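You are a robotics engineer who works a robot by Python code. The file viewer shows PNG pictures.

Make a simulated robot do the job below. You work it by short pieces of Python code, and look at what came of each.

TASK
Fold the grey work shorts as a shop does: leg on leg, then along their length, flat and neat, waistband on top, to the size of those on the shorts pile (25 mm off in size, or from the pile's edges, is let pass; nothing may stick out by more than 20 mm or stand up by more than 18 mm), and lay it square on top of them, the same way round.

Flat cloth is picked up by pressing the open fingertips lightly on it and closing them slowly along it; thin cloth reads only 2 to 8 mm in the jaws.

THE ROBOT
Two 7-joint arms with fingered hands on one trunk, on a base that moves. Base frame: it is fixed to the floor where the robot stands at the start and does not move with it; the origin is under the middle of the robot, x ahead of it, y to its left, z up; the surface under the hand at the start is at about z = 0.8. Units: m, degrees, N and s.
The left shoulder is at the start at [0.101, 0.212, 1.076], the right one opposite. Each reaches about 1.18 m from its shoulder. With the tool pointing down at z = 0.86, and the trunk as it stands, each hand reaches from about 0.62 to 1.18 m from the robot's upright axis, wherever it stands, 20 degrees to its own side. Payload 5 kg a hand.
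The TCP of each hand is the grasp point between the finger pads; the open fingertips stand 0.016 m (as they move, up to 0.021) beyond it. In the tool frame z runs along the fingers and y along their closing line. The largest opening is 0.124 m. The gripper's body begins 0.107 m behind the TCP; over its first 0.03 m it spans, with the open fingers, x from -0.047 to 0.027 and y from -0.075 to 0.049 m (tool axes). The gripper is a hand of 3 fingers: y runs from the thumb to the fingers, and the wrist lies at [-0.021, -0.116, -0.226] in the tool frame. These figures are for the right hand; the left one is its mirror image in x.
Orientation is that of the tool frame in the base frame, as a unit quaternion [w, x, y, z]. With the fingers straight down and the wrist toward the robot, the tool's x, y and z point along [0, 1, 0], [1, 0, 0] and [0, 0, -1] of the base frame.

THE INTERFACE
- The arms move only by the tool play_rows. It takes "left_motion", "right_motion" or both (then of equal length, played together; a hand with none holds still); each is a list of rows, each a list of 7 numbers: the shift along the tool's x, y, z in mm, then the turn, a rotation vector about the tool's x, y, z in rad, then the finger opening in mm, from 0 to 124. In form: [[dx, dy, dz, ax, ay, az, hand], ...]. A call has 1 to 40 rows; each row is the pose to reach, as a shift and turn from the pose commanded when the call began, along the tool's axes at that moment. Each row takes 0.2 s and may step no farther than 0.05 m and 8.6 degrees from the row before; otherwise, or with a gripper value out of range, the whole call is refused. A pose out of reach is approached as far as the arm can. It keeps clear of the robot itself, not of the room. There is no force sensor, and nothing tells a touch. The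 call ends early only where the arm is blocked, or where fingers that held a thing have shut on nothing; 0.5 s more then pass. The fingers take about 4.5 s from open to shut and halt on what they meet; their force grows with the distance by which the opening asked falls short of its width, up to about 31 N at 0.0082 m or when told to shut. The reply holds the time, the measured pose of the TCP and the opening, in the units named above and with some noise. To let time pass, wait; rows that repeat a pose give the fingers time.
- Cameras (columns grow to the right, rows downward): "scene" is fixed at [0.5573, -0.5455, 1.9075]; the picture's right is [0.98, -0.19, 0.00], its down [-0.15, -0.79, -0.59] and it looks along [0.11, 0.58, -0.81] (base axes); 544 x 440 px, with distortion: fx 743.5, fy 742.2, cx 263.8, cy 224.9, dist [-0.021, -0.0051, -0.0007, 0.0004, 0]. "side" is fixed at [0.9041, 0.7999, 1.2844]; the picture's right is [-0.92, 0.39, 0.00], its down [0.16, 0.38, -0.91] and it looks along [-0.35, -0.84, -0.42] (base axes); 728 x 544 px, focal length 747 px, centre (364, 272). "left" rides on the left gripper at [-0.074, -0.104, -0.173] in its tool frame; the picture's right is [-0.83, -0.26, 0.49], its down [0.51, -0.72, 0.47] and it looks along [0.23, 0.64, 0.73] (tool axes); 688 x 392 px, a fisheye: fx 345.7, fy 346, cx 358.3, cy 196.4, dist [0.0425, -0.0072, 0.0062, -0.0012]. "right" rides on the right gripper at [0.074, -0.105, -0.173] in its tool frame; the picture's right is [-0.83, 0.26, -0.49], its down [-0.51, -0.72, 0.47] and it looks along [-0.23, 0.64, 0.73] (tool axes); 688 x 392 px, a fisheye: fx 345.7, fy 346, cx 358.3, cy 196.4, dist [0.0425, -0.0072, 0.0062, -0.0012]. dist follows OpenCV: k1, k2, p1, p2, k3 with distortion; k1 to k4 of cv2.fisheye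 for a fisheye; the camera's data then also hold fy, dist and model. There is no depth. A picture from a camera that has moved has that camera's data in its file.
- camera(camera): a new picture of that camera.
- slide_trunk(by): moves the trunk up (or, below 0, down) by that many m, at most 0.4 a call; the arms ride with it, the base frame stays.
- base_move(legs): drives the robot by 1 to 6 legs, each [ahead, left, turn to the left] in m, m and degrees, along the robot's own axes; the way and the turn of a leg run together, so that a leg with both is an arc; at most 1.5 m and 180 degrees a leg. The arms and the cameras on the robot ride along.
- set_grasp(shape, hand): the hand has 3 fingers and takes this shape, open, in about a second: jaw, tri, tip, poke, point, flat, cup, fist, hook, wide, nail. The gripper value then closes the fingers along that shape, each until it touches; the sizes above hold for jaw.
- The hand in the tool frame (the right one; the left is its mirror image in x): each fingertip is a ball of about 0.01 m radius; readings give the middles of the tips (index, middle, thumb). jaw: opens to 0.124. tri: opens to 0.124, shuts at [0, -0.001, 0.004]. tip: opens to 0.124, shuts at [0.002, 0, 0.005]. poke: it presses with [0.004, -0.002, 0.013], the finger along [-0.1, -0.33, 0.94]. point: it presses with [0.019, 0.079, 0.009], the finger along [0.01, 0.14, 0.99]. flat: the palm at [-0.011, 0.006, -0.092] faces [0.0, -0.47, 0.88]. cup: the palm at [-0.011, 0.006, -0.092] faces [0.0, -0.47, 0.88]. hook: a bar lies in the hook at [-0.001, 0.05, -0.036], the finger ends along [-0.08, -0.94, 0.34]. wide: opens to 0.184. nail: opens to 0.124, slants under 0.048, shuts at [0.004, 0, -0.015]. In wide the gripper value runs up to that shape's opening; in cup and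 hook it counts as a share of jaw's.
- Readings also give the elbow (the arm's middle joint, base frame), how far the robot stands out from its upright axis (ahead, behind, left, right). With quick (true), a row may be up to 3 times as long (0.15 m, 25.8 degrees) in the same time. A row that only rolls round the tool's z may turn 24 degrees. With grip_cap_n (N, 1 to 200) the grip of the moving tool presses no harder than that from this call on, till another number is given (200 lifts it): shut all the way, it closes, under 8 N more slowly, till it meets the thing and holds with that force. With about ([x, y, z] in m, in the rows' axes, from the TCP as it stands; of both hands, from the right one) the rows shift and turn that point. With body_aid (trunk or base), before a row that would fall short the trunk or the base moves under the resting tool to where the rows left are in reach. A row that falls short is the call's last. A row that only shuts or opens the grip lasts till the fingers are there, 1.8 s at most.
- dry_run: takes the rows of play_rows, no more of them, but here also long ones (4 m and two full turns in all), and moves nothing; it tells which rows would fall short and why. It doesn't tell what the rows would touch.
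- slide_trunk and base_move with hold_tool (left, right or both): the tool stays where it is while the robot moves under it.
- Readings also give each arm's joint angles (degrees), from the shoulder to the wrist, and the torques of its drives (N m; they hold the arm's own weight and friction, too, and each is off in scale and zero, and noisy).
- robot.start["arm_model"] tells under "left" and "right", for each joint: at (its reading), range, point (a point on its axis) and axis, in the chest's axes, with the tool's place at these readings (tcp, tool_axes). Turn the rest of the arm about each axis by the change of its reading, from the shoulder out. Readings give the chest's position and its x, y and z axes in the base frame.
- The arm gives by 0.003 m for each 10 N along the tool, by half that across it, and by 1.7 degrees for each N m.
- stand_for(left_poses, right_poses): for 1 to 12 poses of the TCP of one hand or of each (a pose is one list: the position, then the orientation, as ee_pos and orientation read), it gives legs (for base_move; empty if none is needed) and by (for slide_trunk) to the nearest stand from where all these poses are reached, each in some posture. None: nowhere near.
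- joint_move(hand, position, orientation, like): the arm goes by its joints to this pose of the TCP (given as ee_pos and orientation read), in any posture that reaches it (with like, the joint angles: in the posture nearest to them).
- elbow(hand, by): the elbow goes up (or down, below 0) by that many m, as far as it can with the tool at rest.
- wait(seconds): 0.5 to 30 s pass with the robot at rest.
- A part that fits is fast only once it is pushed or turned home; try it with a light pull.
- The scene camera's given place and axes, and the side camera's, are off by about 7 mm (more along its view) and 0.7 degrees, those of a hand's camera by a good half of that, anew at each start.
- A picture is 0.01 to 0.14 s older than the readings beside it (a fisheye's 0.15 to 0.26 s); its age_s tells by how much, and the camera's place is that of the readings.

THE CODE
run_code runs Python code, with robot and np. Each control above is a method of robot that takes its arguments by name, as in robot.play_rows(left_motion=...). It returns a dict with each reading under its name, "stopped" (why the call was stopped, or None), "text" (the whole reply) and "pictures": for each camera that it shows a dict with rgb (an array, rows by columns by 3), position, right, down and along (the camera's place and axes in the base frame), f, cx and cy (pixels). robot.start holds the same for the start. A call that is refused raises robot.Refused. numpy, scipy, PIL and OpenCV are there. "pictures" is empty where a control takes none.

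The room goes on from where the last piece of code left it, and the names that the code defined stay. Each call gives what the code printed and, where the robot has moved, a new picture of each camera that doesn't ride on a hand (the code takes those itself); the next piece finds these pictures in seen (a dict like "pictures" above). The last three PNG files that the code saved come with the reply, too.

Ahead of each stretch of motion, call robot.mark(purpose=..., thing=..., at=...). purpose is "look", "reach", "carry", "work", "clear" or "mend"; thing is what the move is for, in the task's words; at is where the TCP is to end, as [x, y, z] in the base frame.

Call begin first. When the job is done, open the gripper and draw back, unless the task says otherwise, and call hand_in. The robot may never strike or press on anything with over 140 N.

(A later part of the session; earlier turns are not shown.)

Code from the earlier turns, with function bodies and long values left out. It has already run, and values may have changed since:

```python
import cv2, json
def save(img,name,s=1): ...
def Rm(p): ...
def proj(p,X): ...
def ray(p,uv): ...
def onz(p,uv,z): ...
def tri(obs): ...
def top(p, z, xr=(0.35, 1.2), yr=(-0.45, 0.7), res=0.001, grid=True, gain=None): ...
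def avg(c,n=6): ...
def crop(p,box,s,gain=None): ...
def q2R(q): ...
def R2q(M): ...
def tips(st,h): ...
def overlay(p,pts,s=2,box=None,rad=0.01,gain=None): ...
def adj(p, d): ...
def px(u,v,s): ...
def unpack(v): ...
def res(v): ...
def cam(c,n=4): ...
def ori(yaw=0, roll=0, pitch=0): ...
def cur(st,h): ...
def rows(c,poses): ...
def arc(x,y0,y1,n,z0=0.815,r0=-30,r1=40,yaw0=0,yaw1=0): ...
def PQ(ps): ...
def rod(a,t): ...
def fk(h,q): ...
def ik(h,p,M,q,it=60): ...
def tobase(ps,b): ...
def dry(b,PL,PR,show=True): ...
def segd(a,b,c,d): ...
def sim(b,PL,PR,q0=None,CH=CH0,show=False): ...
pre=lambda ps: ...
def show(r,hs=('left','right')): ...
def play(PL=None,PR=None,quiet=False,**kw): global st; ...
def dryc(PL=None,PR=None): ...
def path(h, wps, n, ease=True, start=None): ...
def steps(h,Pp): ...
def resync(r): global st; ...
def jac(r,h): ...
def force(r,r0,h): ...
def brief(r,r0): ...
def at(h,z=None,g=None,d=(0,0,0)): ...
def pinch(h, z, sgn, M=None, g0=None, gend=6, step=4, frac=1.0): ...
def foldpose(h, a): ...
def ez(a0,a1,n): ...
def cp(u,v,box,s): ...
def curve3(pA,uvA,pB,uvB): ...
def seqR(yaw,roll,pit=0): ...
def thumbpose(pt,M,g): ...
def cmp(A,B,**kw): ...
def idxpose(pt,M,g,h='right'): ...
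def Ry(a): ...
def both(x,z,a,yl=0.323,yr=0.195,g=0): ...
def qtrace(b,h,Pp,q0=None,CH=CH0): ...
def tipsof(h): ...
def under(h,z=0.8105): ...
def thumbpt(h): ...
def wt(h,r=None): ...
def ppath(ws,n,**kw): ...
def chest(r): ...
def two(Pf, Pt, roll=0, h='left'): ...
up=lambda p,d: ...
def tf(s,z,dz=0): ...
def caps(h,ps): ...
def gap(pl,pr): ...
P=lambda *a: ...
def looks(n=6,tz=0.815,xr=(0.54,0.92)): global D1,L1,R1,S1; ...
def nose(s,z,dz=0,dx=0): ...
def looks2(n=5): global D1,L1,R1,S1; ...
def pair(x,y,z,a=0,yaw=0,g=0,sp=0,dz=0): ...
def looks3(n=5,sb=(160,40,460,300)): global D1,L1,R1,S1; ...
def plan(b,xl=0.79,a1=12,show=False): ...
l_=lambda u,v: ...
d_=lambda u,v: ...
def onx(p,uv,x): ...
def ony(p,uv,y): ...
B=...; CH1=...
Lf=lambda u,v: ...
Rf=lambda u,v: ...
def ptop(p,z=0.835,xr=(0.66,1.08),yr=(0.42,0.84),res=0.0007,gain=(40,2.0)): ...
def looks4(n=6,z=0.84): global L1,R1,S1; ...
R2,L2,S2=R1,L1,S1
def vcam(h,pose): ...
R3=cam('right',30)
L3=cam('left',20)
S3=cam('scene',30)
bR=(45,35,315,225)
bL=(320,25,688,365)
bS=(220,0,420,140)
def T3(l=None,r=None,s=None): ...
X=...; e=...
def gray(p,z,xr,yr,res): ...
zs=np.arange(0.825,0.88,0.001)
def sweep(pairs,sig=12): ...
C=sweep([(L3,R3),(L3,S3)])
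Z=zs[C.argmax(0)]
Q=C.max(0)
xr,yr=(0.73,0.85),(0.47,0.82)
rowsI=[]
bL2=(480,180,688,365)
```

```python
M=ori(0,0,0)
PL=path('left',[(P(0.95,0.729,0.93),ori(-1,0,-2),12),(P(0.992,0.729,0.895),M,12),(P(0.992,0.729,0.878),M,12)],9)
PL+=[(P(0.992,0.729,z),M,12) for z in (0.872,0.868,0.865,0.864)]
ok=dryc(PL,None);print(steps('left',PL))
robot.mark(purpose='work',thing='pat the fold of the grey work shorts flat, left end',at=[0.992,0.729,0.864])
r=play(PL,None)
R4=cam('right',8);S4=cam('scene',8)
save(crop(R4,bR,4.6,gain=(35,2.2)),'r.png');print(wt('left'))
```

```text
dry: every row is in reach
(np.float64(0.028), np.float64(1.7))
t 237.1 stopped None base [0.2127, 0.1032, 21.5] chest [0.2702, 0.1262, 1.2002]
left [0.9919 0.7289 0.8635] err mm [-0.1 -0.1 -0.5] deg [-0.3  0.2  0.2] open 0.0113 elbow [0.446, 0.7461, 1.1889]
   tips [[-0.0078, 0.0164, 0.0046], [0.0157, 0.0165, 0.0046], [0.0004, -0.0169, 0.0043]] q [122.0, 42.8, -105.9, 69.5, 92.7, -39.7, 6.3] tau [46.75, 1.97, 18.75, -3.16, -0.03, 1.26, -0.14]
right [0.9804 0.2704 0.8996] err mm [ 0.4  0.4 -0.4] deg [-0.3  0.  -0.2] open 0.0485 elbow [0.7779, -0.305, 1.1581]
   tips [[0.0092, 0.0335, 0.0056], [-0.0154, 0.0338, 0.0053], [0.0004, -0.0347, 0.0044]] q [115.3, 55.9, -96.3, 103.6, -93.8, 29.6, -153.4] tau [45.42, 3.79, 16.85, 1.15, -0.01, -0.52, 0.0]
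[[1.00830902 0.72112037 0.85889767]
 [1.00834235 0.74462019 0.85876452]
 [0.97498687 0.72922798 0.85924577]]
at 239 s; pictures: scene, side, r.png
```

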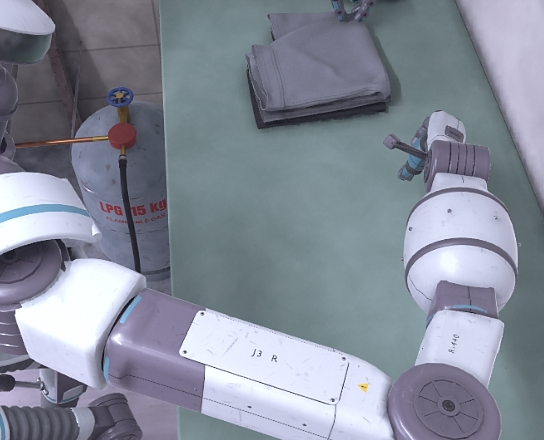

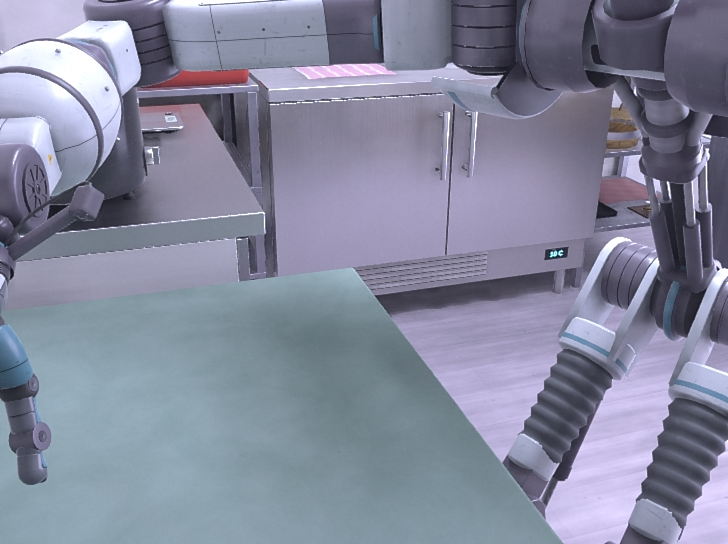

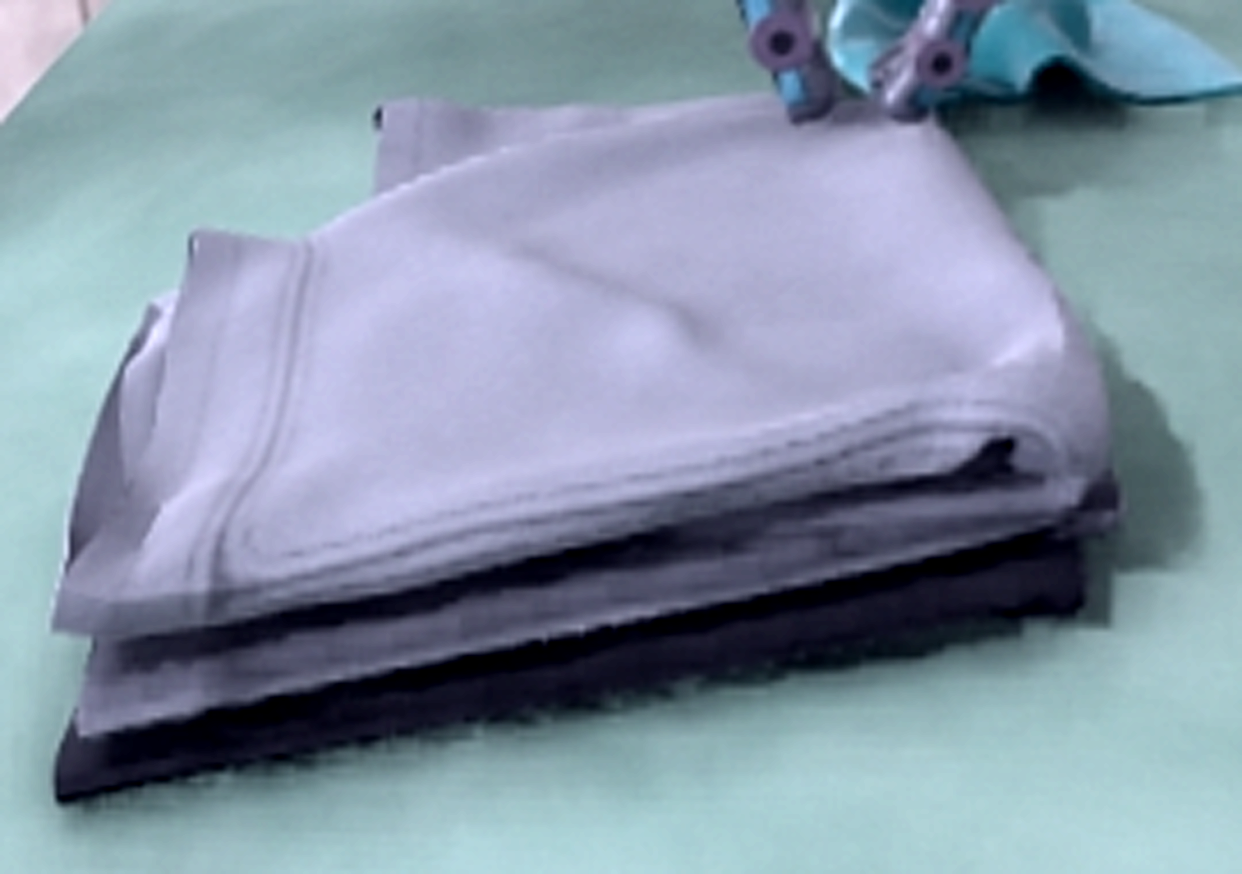

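```python
PL=[(P(0.992,0.729,z),M,12) for z in (0.861,0.859)]
r=play(PL,None)
R4=cam('right',8)
save(crop(R4,bR,4.6,gain=(35,2.2)),'r.png');print(wt('left'))
```

```text
t 239.3 stopped None base [0.2127, 0.1032, 21.5] chest [0.27, 0.1261, 1.2002]
left [0.9923 0.7287 0.8592] err mm [ 0.3 -0.3  0.2] deg [-0.2  0.1  0.2] open 0.0113 elbow [0.446, 0.746, 1.187]
   tips [[-0.0078, 0.0164, 0.0046], [0.0157, 0.0165, 0.0046], [0.0004, -0.0169, 0.0043]] q [121.7, 42.8, -105.8, 69.4, 92.5, -39.4, 6.3] tau [45.26, 2.13, 18.22, -3.07, -0.06, 1.07, -0.18]
right [0.9803 0.2703 0.8997] err mm [ 0.3  0.3 -0.3] deg [-0.2 -0.1 -0.1] open 0.0485 elbow [0.7779, -0.305, 1.1581]
   tips [[0.0092, 0.0335, 0.0056], [-0.0154, 0.0338, 0.0053], [0.0004, -0.0347, 0.0044]] q [115.3, 55.9, -96.3, 103.6, -93.8, 29.6, -153.4] tau [46.12, 5.33, 18.22, 1.69, -0.04, -0.6, -0.09]
[[1.00871553 0.72092692 0.85460983]
 [1.00874898 0.74442689 0.85451002]
 [0.9753929  0.72903398 0.85492235]]
at 240 s; pictures: scene, side, r.png
```

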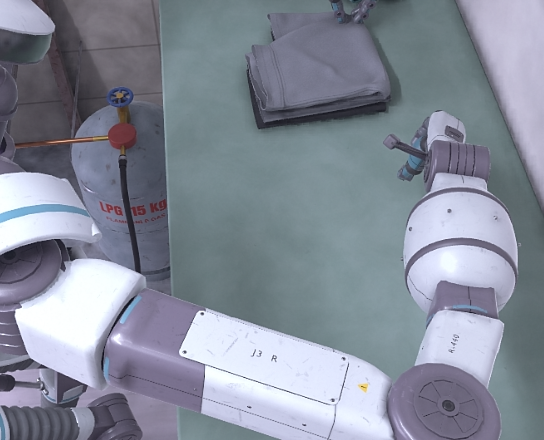

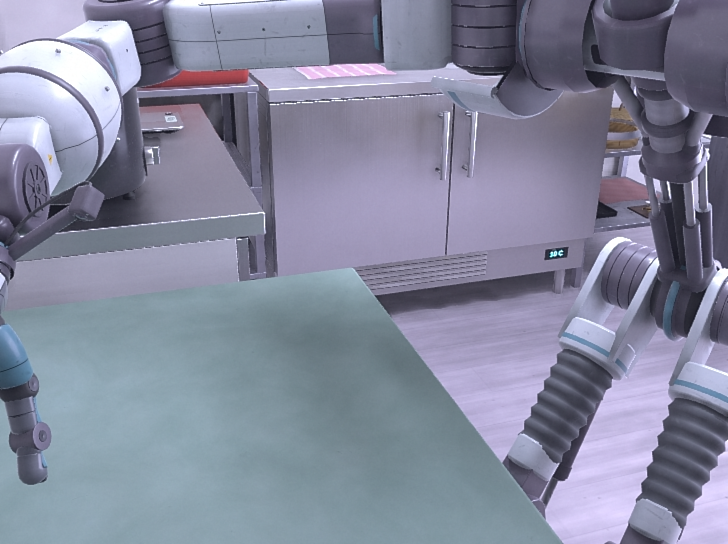

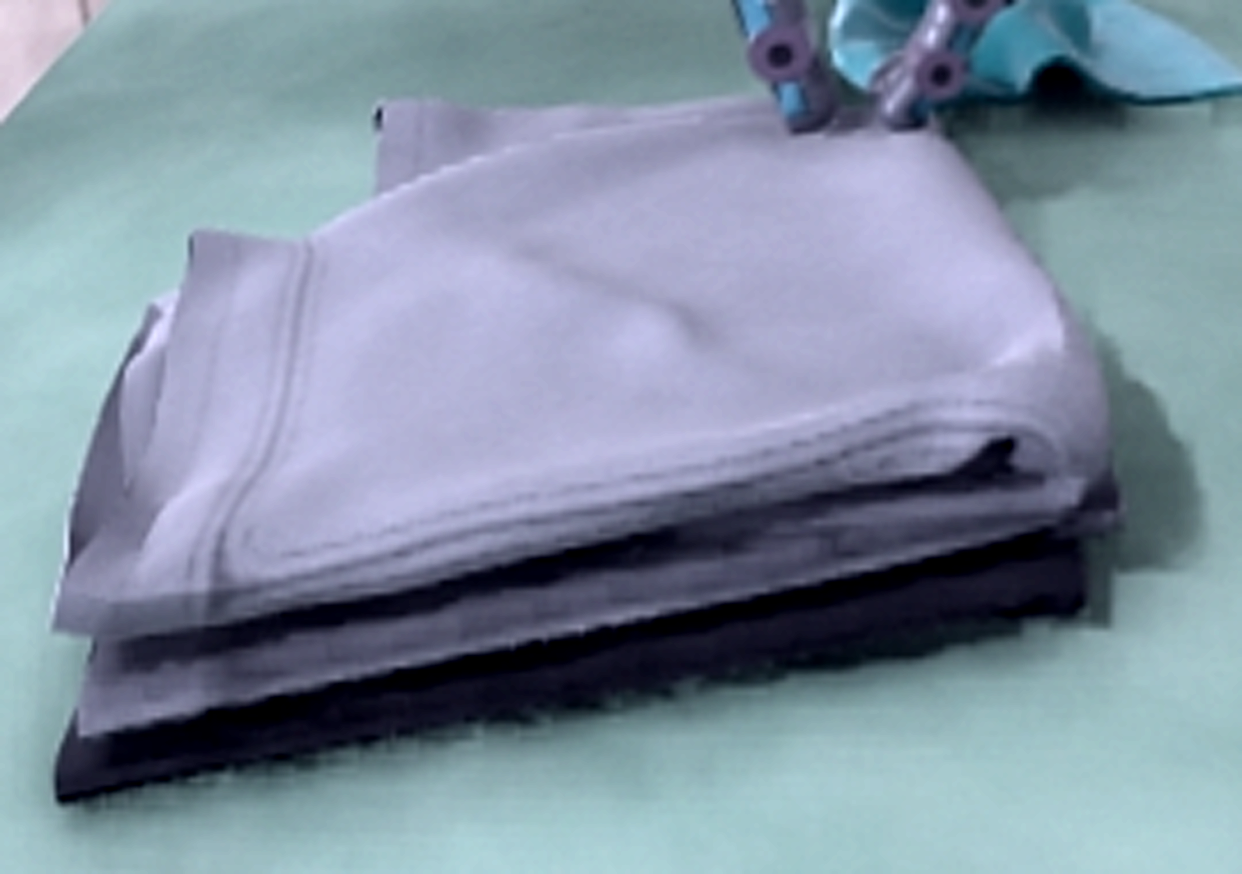

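```python
PL=[(P(0.992,0.729,z),M,12) for z in (0.857,0.857,0.864,0.878)]
PL+=path('left',[(P(0.991,0.70,0.90),M,12),(P(0.988,0.55,0.905),M,12),(P(0.987,0.513,0.893),M,12)],8,start=PL[-1])
ok=dryc(PL,None);print(steps('left',PL),sim(B,PL,[at('right')]*len(PL),CH=CH1))
robot.mark(purpose='work',thing='pat the fold of the grey work shorts flat, right end',at=[0.987,0.513,0.893])
r=play(PL,None)
R4=cam('right',12);S4=cam('scene',12);L4=cam('left',8)
save(crop(R4,bR,4.6,gain=(35,2.2)),'r.png');save(crop(S4,bS,5.6,gain=(25,1.9)),'s.png');save(crop(L4,(0,0,688,392),1.6,gain=(25,2.0)),'l.png')
```

```text
dry: every row is in reach
(np.float64(0.039), np.float64(0.0)) Lerr 0.000 Lmarg 49 Rerr 0.000 Rmarg 17 dist 0.24
t 243.1 stopped None base [0.2127, 0.1033, 21.5] chest [0.2707, 0.1263, 1.1987]
left [0.9873 0.5129 0.8917] err mm [ 0.3 -0.1 -1.3] deg [-0.2  0.1  0.2] open 0.0122 elbow [0.4859, 0.718, 1.235]
   tips [[-0.0078, 0.0164, 0.0046], [0.0157, 0.0165, 0.0046], [0.0004, -0.0169, 0.0043]] q [129.2, 36.7, -111.0, 90.7, 71.1, -44.0, 44.3] tau [45.45, 1.95, 20.52, -3.81, -0.47, 1.01, -0.2]
right [0.9804 0.2706 0.8996] err mm [ 0.4  0.6 -0.4] deg [-0.2 -0.  -0.1] open 0.0485 elbow [0.778, -0.3049, 1.157]
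   tips [[0.0092, 0.0335, 0.0056], [-0.0154, 0.0338, 0.0053], [0.0004, -0.0347, 0.0044]] q [115.4, 55.9, -96.2, 103.6, -93.8, 29.8, -153.4] tau [45.76, 5.05, 17.34, 1.59, 0.12, -0.63, -0.23]
at 243 s; pictures: scene, side, r.png, s.png, l.png
```

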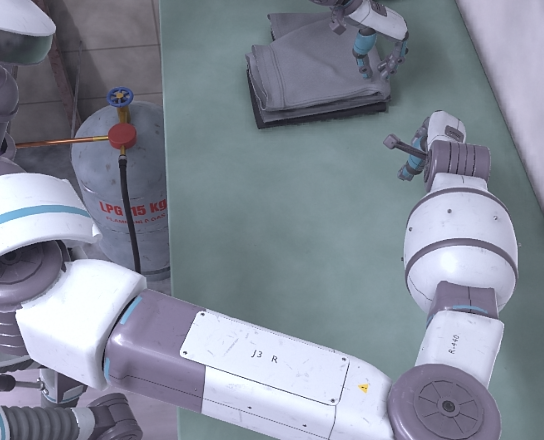

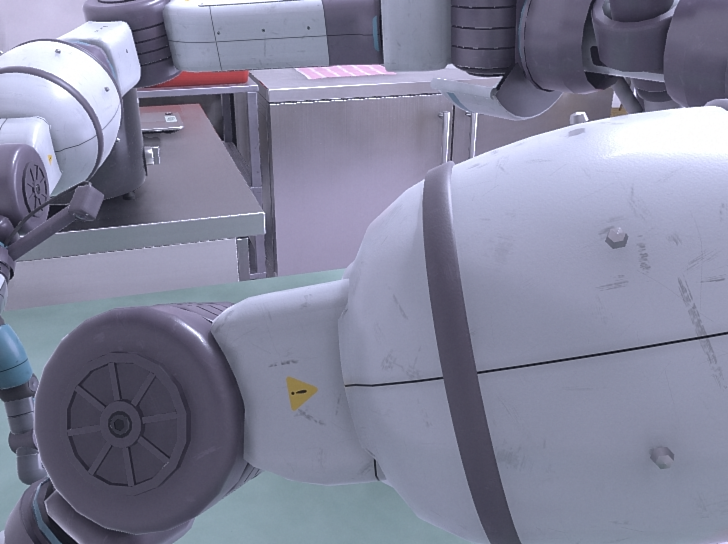

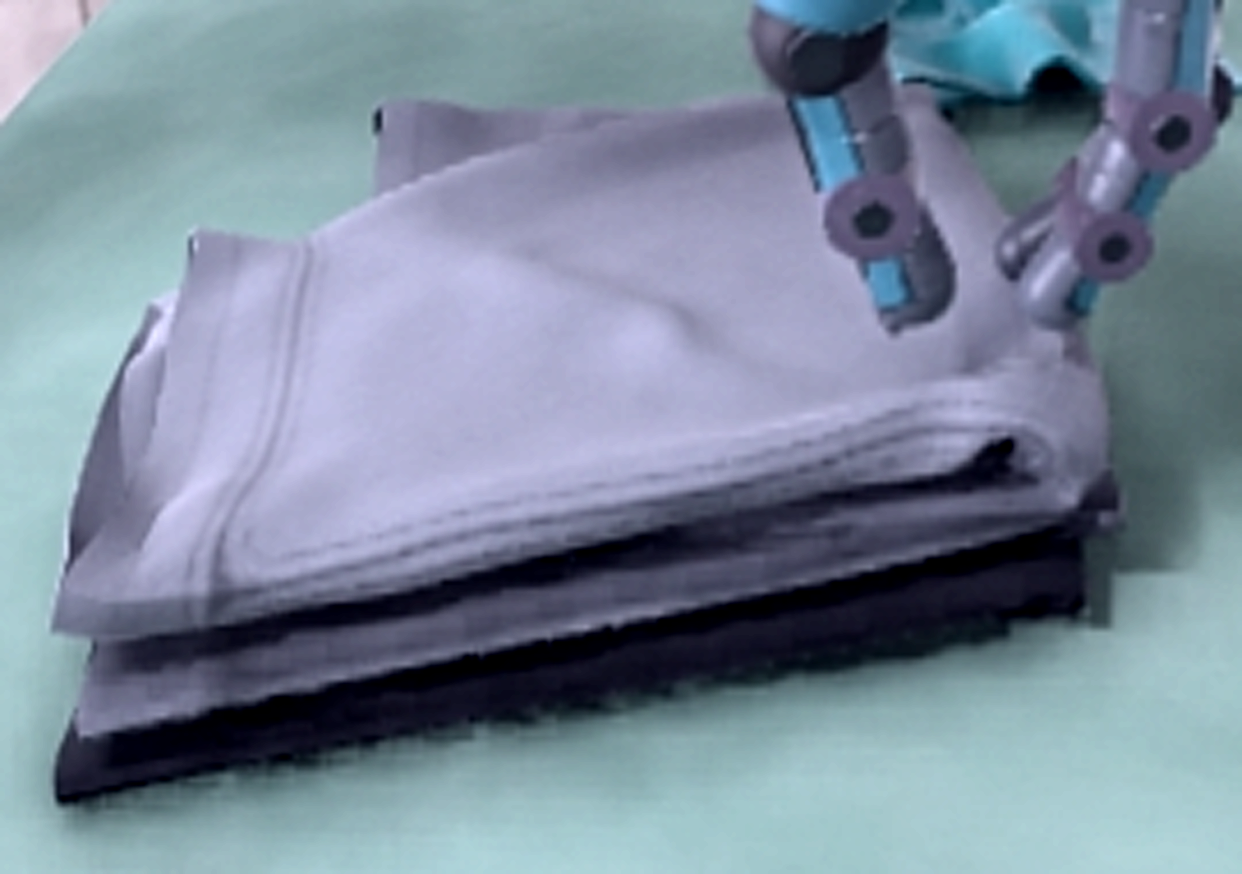

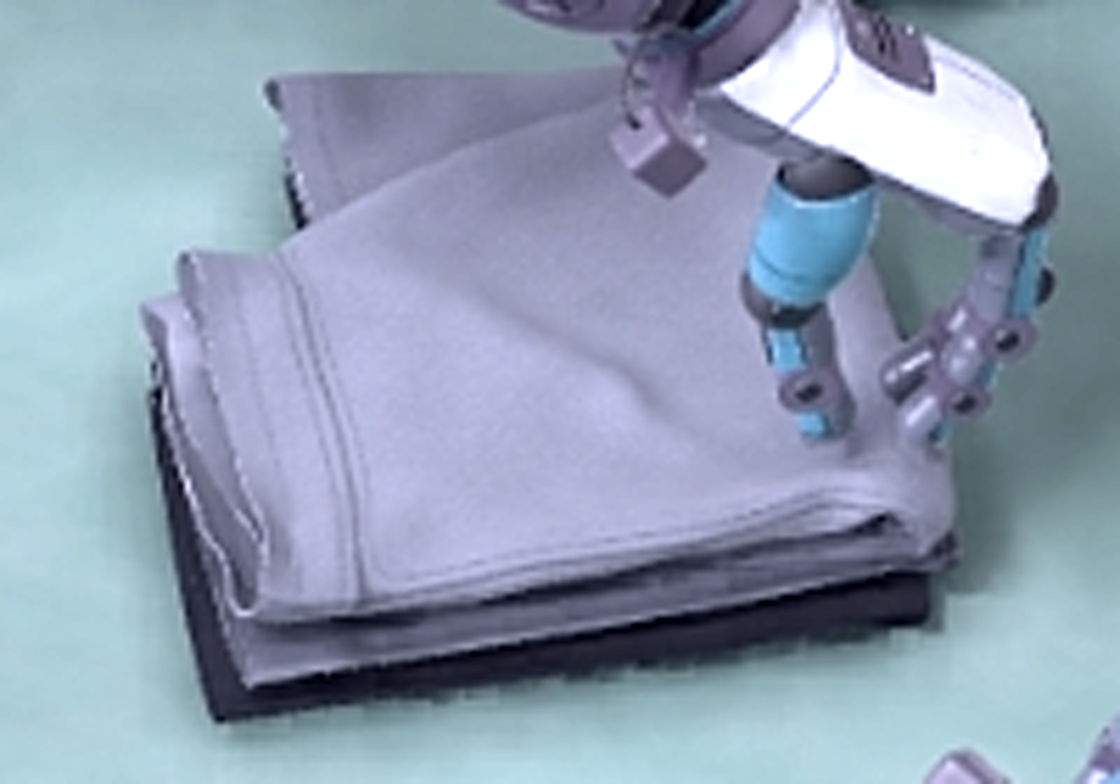

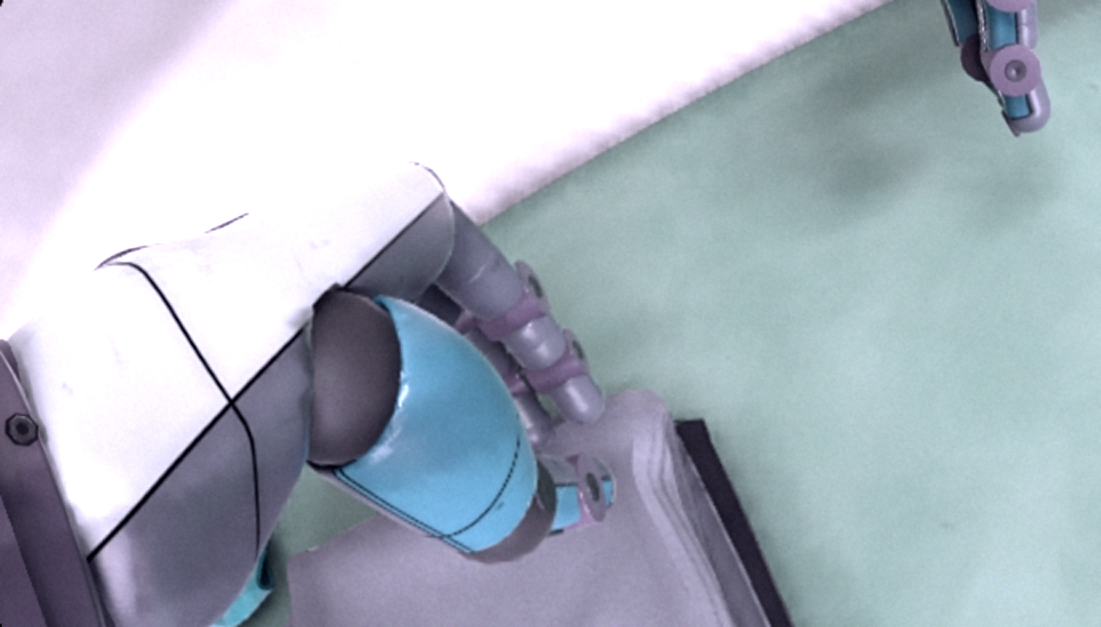

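```python
PL=[(P(0.987,0.513,z),M,12) for z in (0.881,0.872,0.865,0.860,0.857,0.857)]
robot.mark(purpose='work',thing='pat the fold of the grey work shorts flat, right end',at=[0.987,0.513,0.857])
r=play(PL,None)
R4=cam('right',6)
save(crop(R4,bR,4.6,gain=(35,2.2)),'p.png')
PL=[(P(0.987,0.513,z),M,12) for z in (0.864,0.878)]
M2=ori(0,0,0)
PL+=path('left',[(P(0.965,0.514,0.90),M,12),(P(0.82,0.518,0.905),M2,12),(P(0.782,0.518,0.893),M2,12)],8,start=PL[-1])
ok=dryc(PL,None);print(steps('left',PL),sim(B,PL,[at('right')]*len(PL),CH=CH1));qtrace(B,'left',PL[-1:],CH=CH1)
```

```text
t 244.7 stopped None base [0.2127, 0.1032, 21.5] chest [0.2699, 0.1262, 1.1997]
left [0.9876 0.5129 0.8594] err mm [ 0.6 -0.1  2.4] deg [-0.2  0.   0.2] open 0.0143 elbow [0.491, 0.7161, 1.2189]
   tips [[-0.0076, 0.0159, 0.0045], [0.0157, 0.0165, 0.0046], [0.0004, -0.0169, 0.0043]] q [126.8, 36.2, -111.8, 89.8, 68.4, -42.0, 45.8] tau [41.72, 0.81, 17.57, -2.71, -0.35, 0.46, -0.22]
right [0.9799 0.2703 0.8998] err mm [-0.1  0.3 -0.2] deg [-0.2 -0.1 -0.1] open 0.0485 elbow [0.778, -0.3049, 1.157]
   tips [[0.0092, 0.0335, 0.0056], [-0.0154, 0.0338, 0.0053], [0.0004, -0.0347, 0.0044]] q [115.3, 55.9, -96.3, 103.6, -93.8, 29.7, -153.4] tau [47.44, 3.98, 17.86, 1.42, -0.02, -0.57, -0.09]
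dry: every row is in reach
(np.float64(0.038), np.float64(0.0)) Lerr 0.000 Lmarg 22 Rerr 0.000 Rmarg 17 dist 0.23
[0.78 0.52 0.89] e0.000 [106.  60. -83. 122.  55. -62.  46.] elb [0.3  0.79 1.13] wr [0.67 0.54 1.12]
at 245 s; pictures: scene, side, p.png
```

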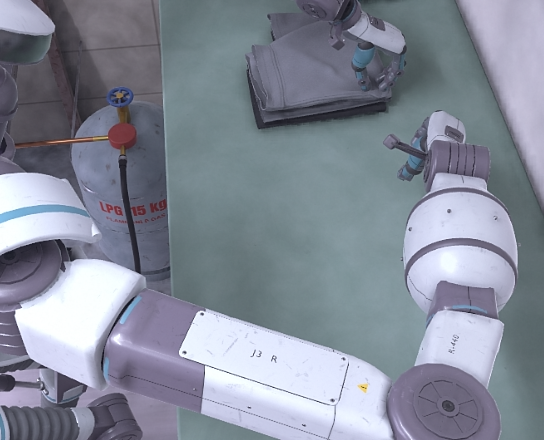

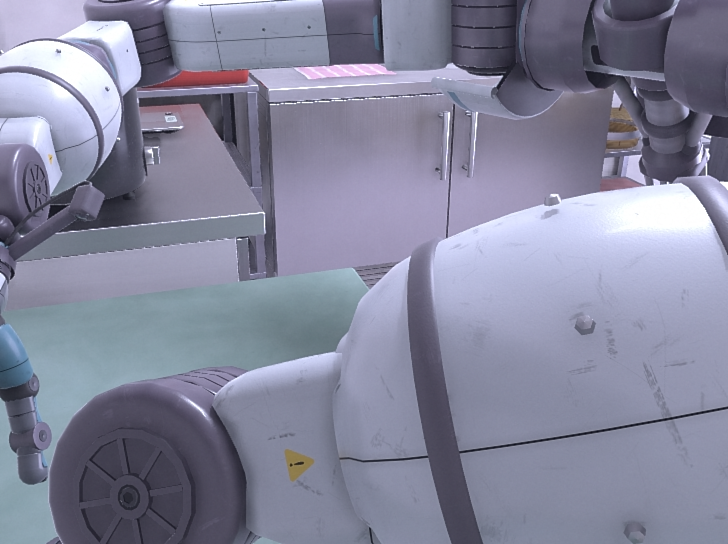

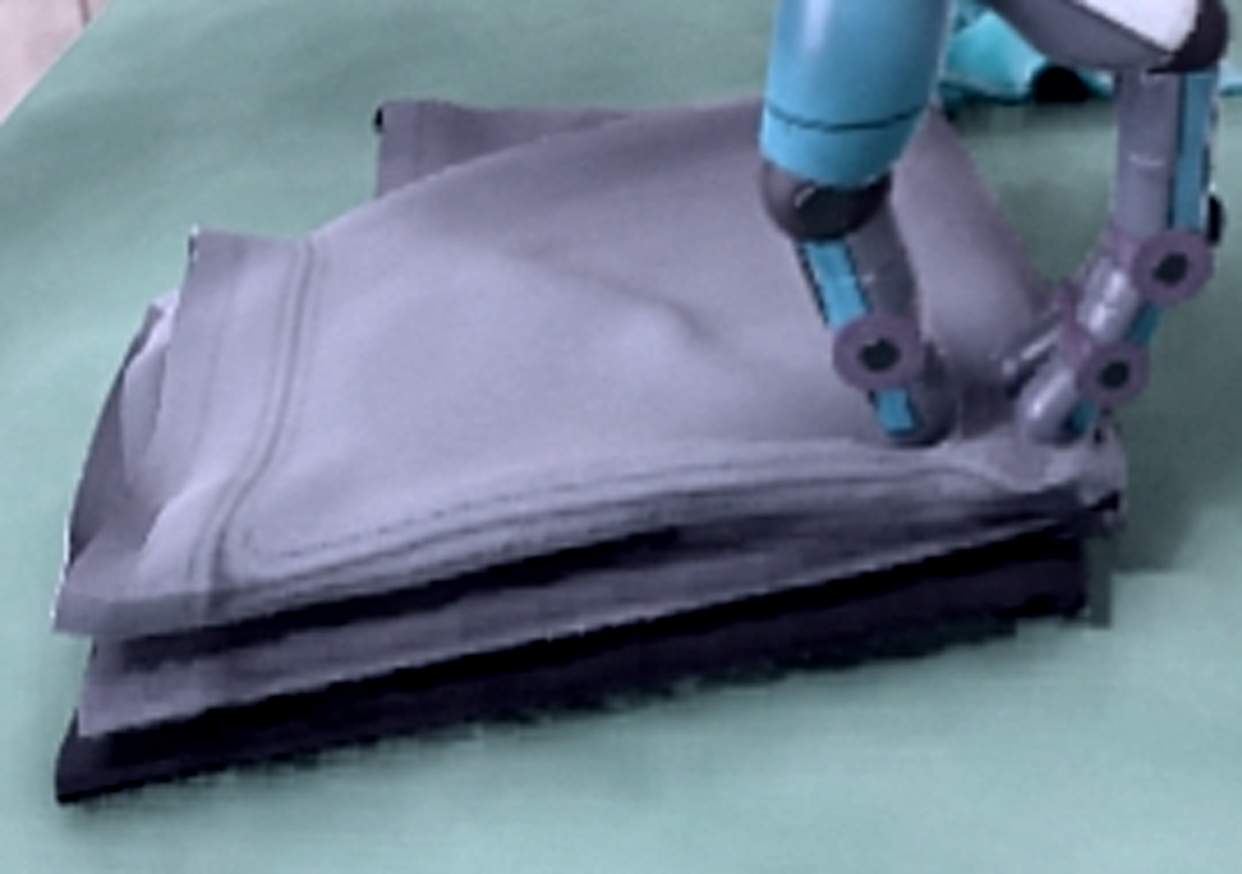

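```python
PL=[(P(0.987,0.513,z),M,12) for z in (0.864,0.878)]
PL+=path('left',[(P(0.965,0.514,0.898),M,12),(P(0.82,0.517,0.903),M,12),(P(0.785,0.517,0.887),M,12),(P(0.785,0.517,0.876),M,12)],9,start=PL[-1])
PL+=[(P(0.785,0.517,z),M,12) for z in (0.868,0.862,0.858,0.856,0.856)]
ok=dryc(PL,None);print(steps('left',PL))
robot.mark(purpose='work',thing='pat the waistband of the grey work shorts flat, right end',at=[0.785,0.517,0.856])
r=play(PL,None)
R4=cam('right',10);S4=cam('scene',10)
save(crop(R4,bR,4.6,gain=(35,2.2)),'r.png');save(crop(S4,bS,5.6,gain=(25,1.9)),'s.png')
```

```text
dry: every row is in reach
(np.float64(0.035), np.float64(0.0))
t 248.1 stopped None base [0.2127, 0.1032, 21.5] chest [0.2703, 0.1264, 1.1995]
left [0.7853 0.5172 0.8558] err mm [ 0.3  0.2 -0.2] deg [-0.2  0.1  0.2] open 0.0129 elbow [0.332, 0.7921, 1.2172]
   tips [[-0.0081, 0.0161, 0.0057], [0.0157, 0.0165, 0.0046], [0.0004, -0.0169, 0.0043]] q [129.3, 57.2, -114.8, 120.7, 52.6, -48.0, 58.7] tau [32.25, -0.18, 18.41, -0.11, -0.68, 0.6, -0.18]
right [0.9801 0.2705 0.8997] err mm [ 0.1  0.5 -0.3] deg [-0.2 -0.1 -0.1] open 0.0485 elbow [0.778, -0.3049, 1.157]
   tips [[0.0092, 0.0335, 0.0056], [-0.0154, 0.0338, 0.0053], [0.0004, -0.0347, 0.0044]] q [115.3, 55.9, -96.3, 103.6, -93.8, 29.7, -153.4] tau [47.31, 5.1, 18.05, 1.78, 0.1, -0.56, -0.02]
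at 248 s; pictures: scene, side, r.png, s.png
```

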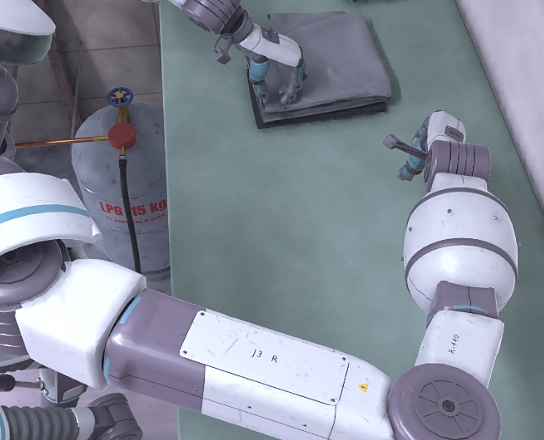

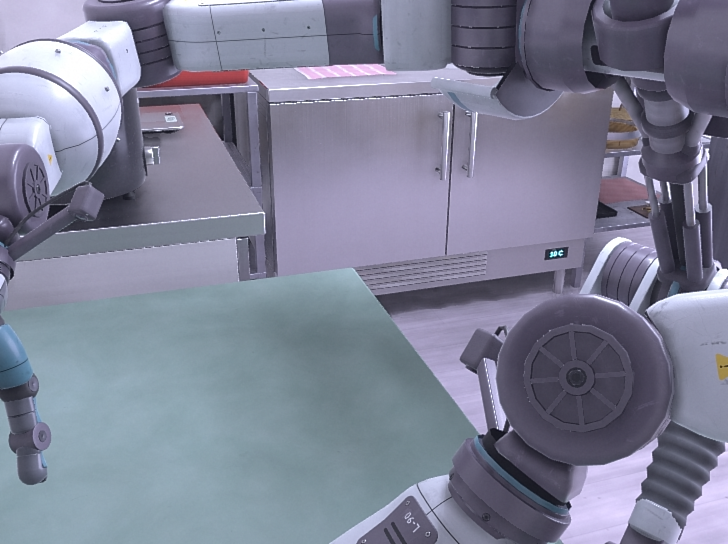

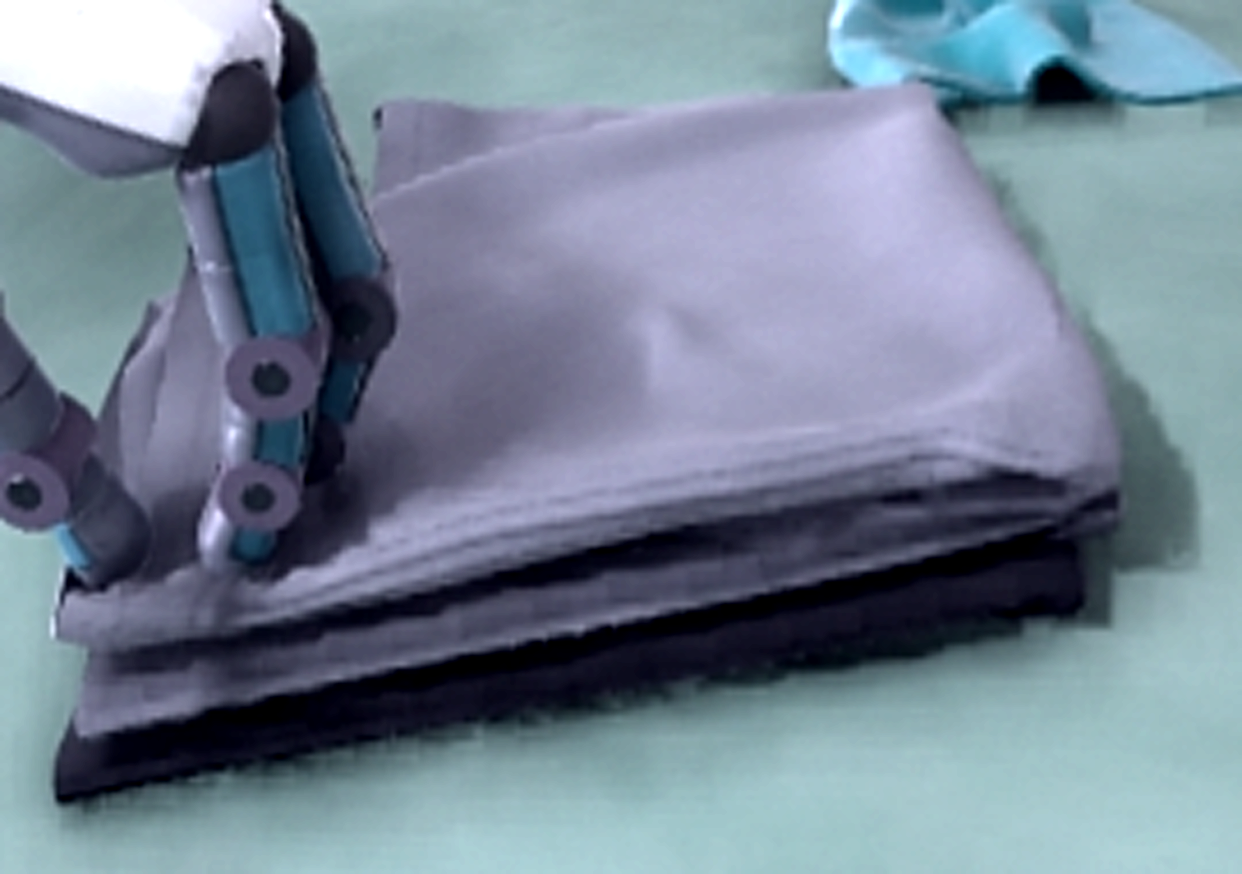

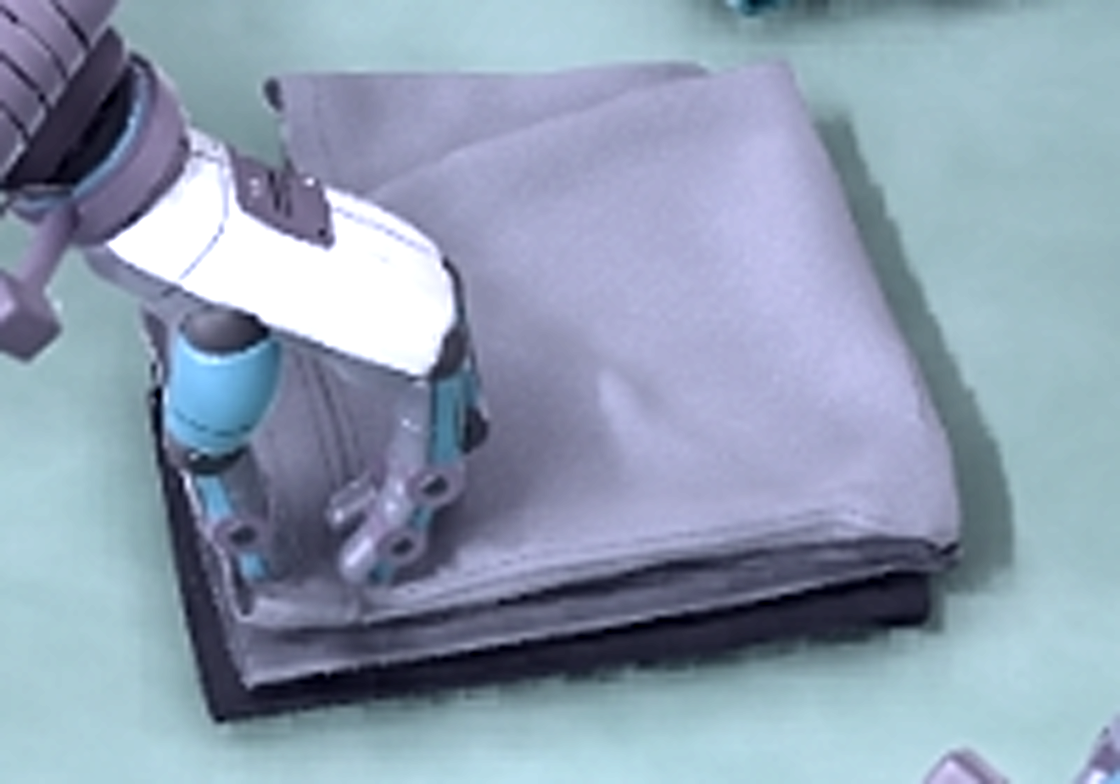

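```python
def hop(p0,p1,zb,n):
    Pp=[(P(p0[0],p0[1],z),M,12) for z in (0.863,0.876)]
    d=np.array(p1)-p0;d=d/np.linalg.norm(d)
    Pp+=path('left',[(P(*(np.array(p0)+0.02*d),0.893),M,12),(P(*(np.array(p1)-0.025*d),0.897),M,12),(P(*p1,0.885),M,12),(P(*p1,0.876),M,12)],n,start=Pp[-1])
    Pp+=[(P(*p1,z),M,12) for z in (0.868,0.862,0.858,zb,zb)]
    return Pp
PL=hop((0.785,0.517),(0.786,0.669),0.855,7)
ok=dryc(PL,None);print(steps('left',PL))
robot.mark(purpose='work',thing='pat the waistband corner of the grey work shorts flat',at=[0.786,0.669,0.855])
r=play(PL,None)
R4=cam('right',8);save(crop(R4,bR,4.6,gain=(35,2.2)),'p.png')
PL=hop((0.786,0.669),(0.842,0.769),0.856,6)
print(steps('left',PL))
robot.mark(purpose='work',thing='pat the hem corner of the grey work shorts flat',at=[0.842,0.769,0.856])
r=play(PL,None)
R4=cam('right',10);S4=cam('scene',10)
save(crop(R4,bR,4.6,gain=(35,2.2)),'r.png');save(crop(S4,bS,5.6,gain=(25,1.9)),'s.png')
```

```text
dry: every row is in reach
(np.float64(0.034), np.float64(0.0))
t 251.3 stopped None base [0.2127, 0.1032, 21.5] chest [0.2702, 0.1263, 1.1999]
left [0.7861 0.6693 0.8552] err mm [0.1 0.3 0.2] deg [0.1 0.1 0.1] open 0.0129 elbow [0.2649, 0.8051, 1.218]
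   tips [[-0.0081, 0.0161, 0.0057], [0.0157, 0.0165, 0.0046], [0.0004, -0.0169, 0.0043]] q [132.1, 65.2, -117.9, 108.5, 69.0, -38.5, 32.7] tau [30.64, -1.87, 18.91, -1.31, -0.29, 0.84, -0.21]
right [0.9801 0.2704 0.8997] err mm [ 0.1  0.4 -0.3] deg [-0.2 -0.1 -0.1] open 0.0485 elbow [0.778, -0.305, 1.1581]
   tips [[0.0092, 0.0335, 0.0056], [-0.0154, 0.0338, 0.0053], [0.0004, -0.0347, 0.0044]] q [115.3, 55.9, -96.3, 103.6, -93.8, 29.7, -153.4] tau [46.6, 4.44, 17.7, 0.54, 0.03, -0.46, -0.02]
(np.float64(0.029), np.float64(0.0))
t 254.0 stopped None base [0.2127, 0.1032, 21.5] chest [0.2703, 0.1263, 1.2]
left [0.8426 0.7694 0.8556] err mm [ 0.6  0.4 -0.4] deg [0.1 0.1 0. ] open 0.0136 elbow [0.3051, 0.7981, 1.2171]
   tips [[-0.0081, 0.0161, 0.0057], [0.0157, 0.0165, 0.0046], [0.0006, -0.017, 0.0042]] q [130.0, 60.4, -116.5, 89.9, 88.6, -35.2, 9.9] tau [36.84, -1.07, 20.18, -2.66, -0.08, 1.25, -0.16]
right [0.9802 0.2704 0.8997] err mm [ 0.2  0.4 -0.3] deg [-0.2 -0.1 -0.1] open 0.0485 elbow [0.778, -0.305, 1.1581]
   tips [[0.0092, 0.0335, 0.0056], [-0.0154, 0.0338, 0.0053], [0.0004, -0.0347, 0.0044]] q [115.3, 55.9, -96.3, 103.6, -93.8, 29.7, -153.4] tau [45.91, 5.51, 17.55, 1.89, 0.13, -0.78, -0.02]
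at 254 s; pictures: scene, side, p.png, r.png, s.png
```

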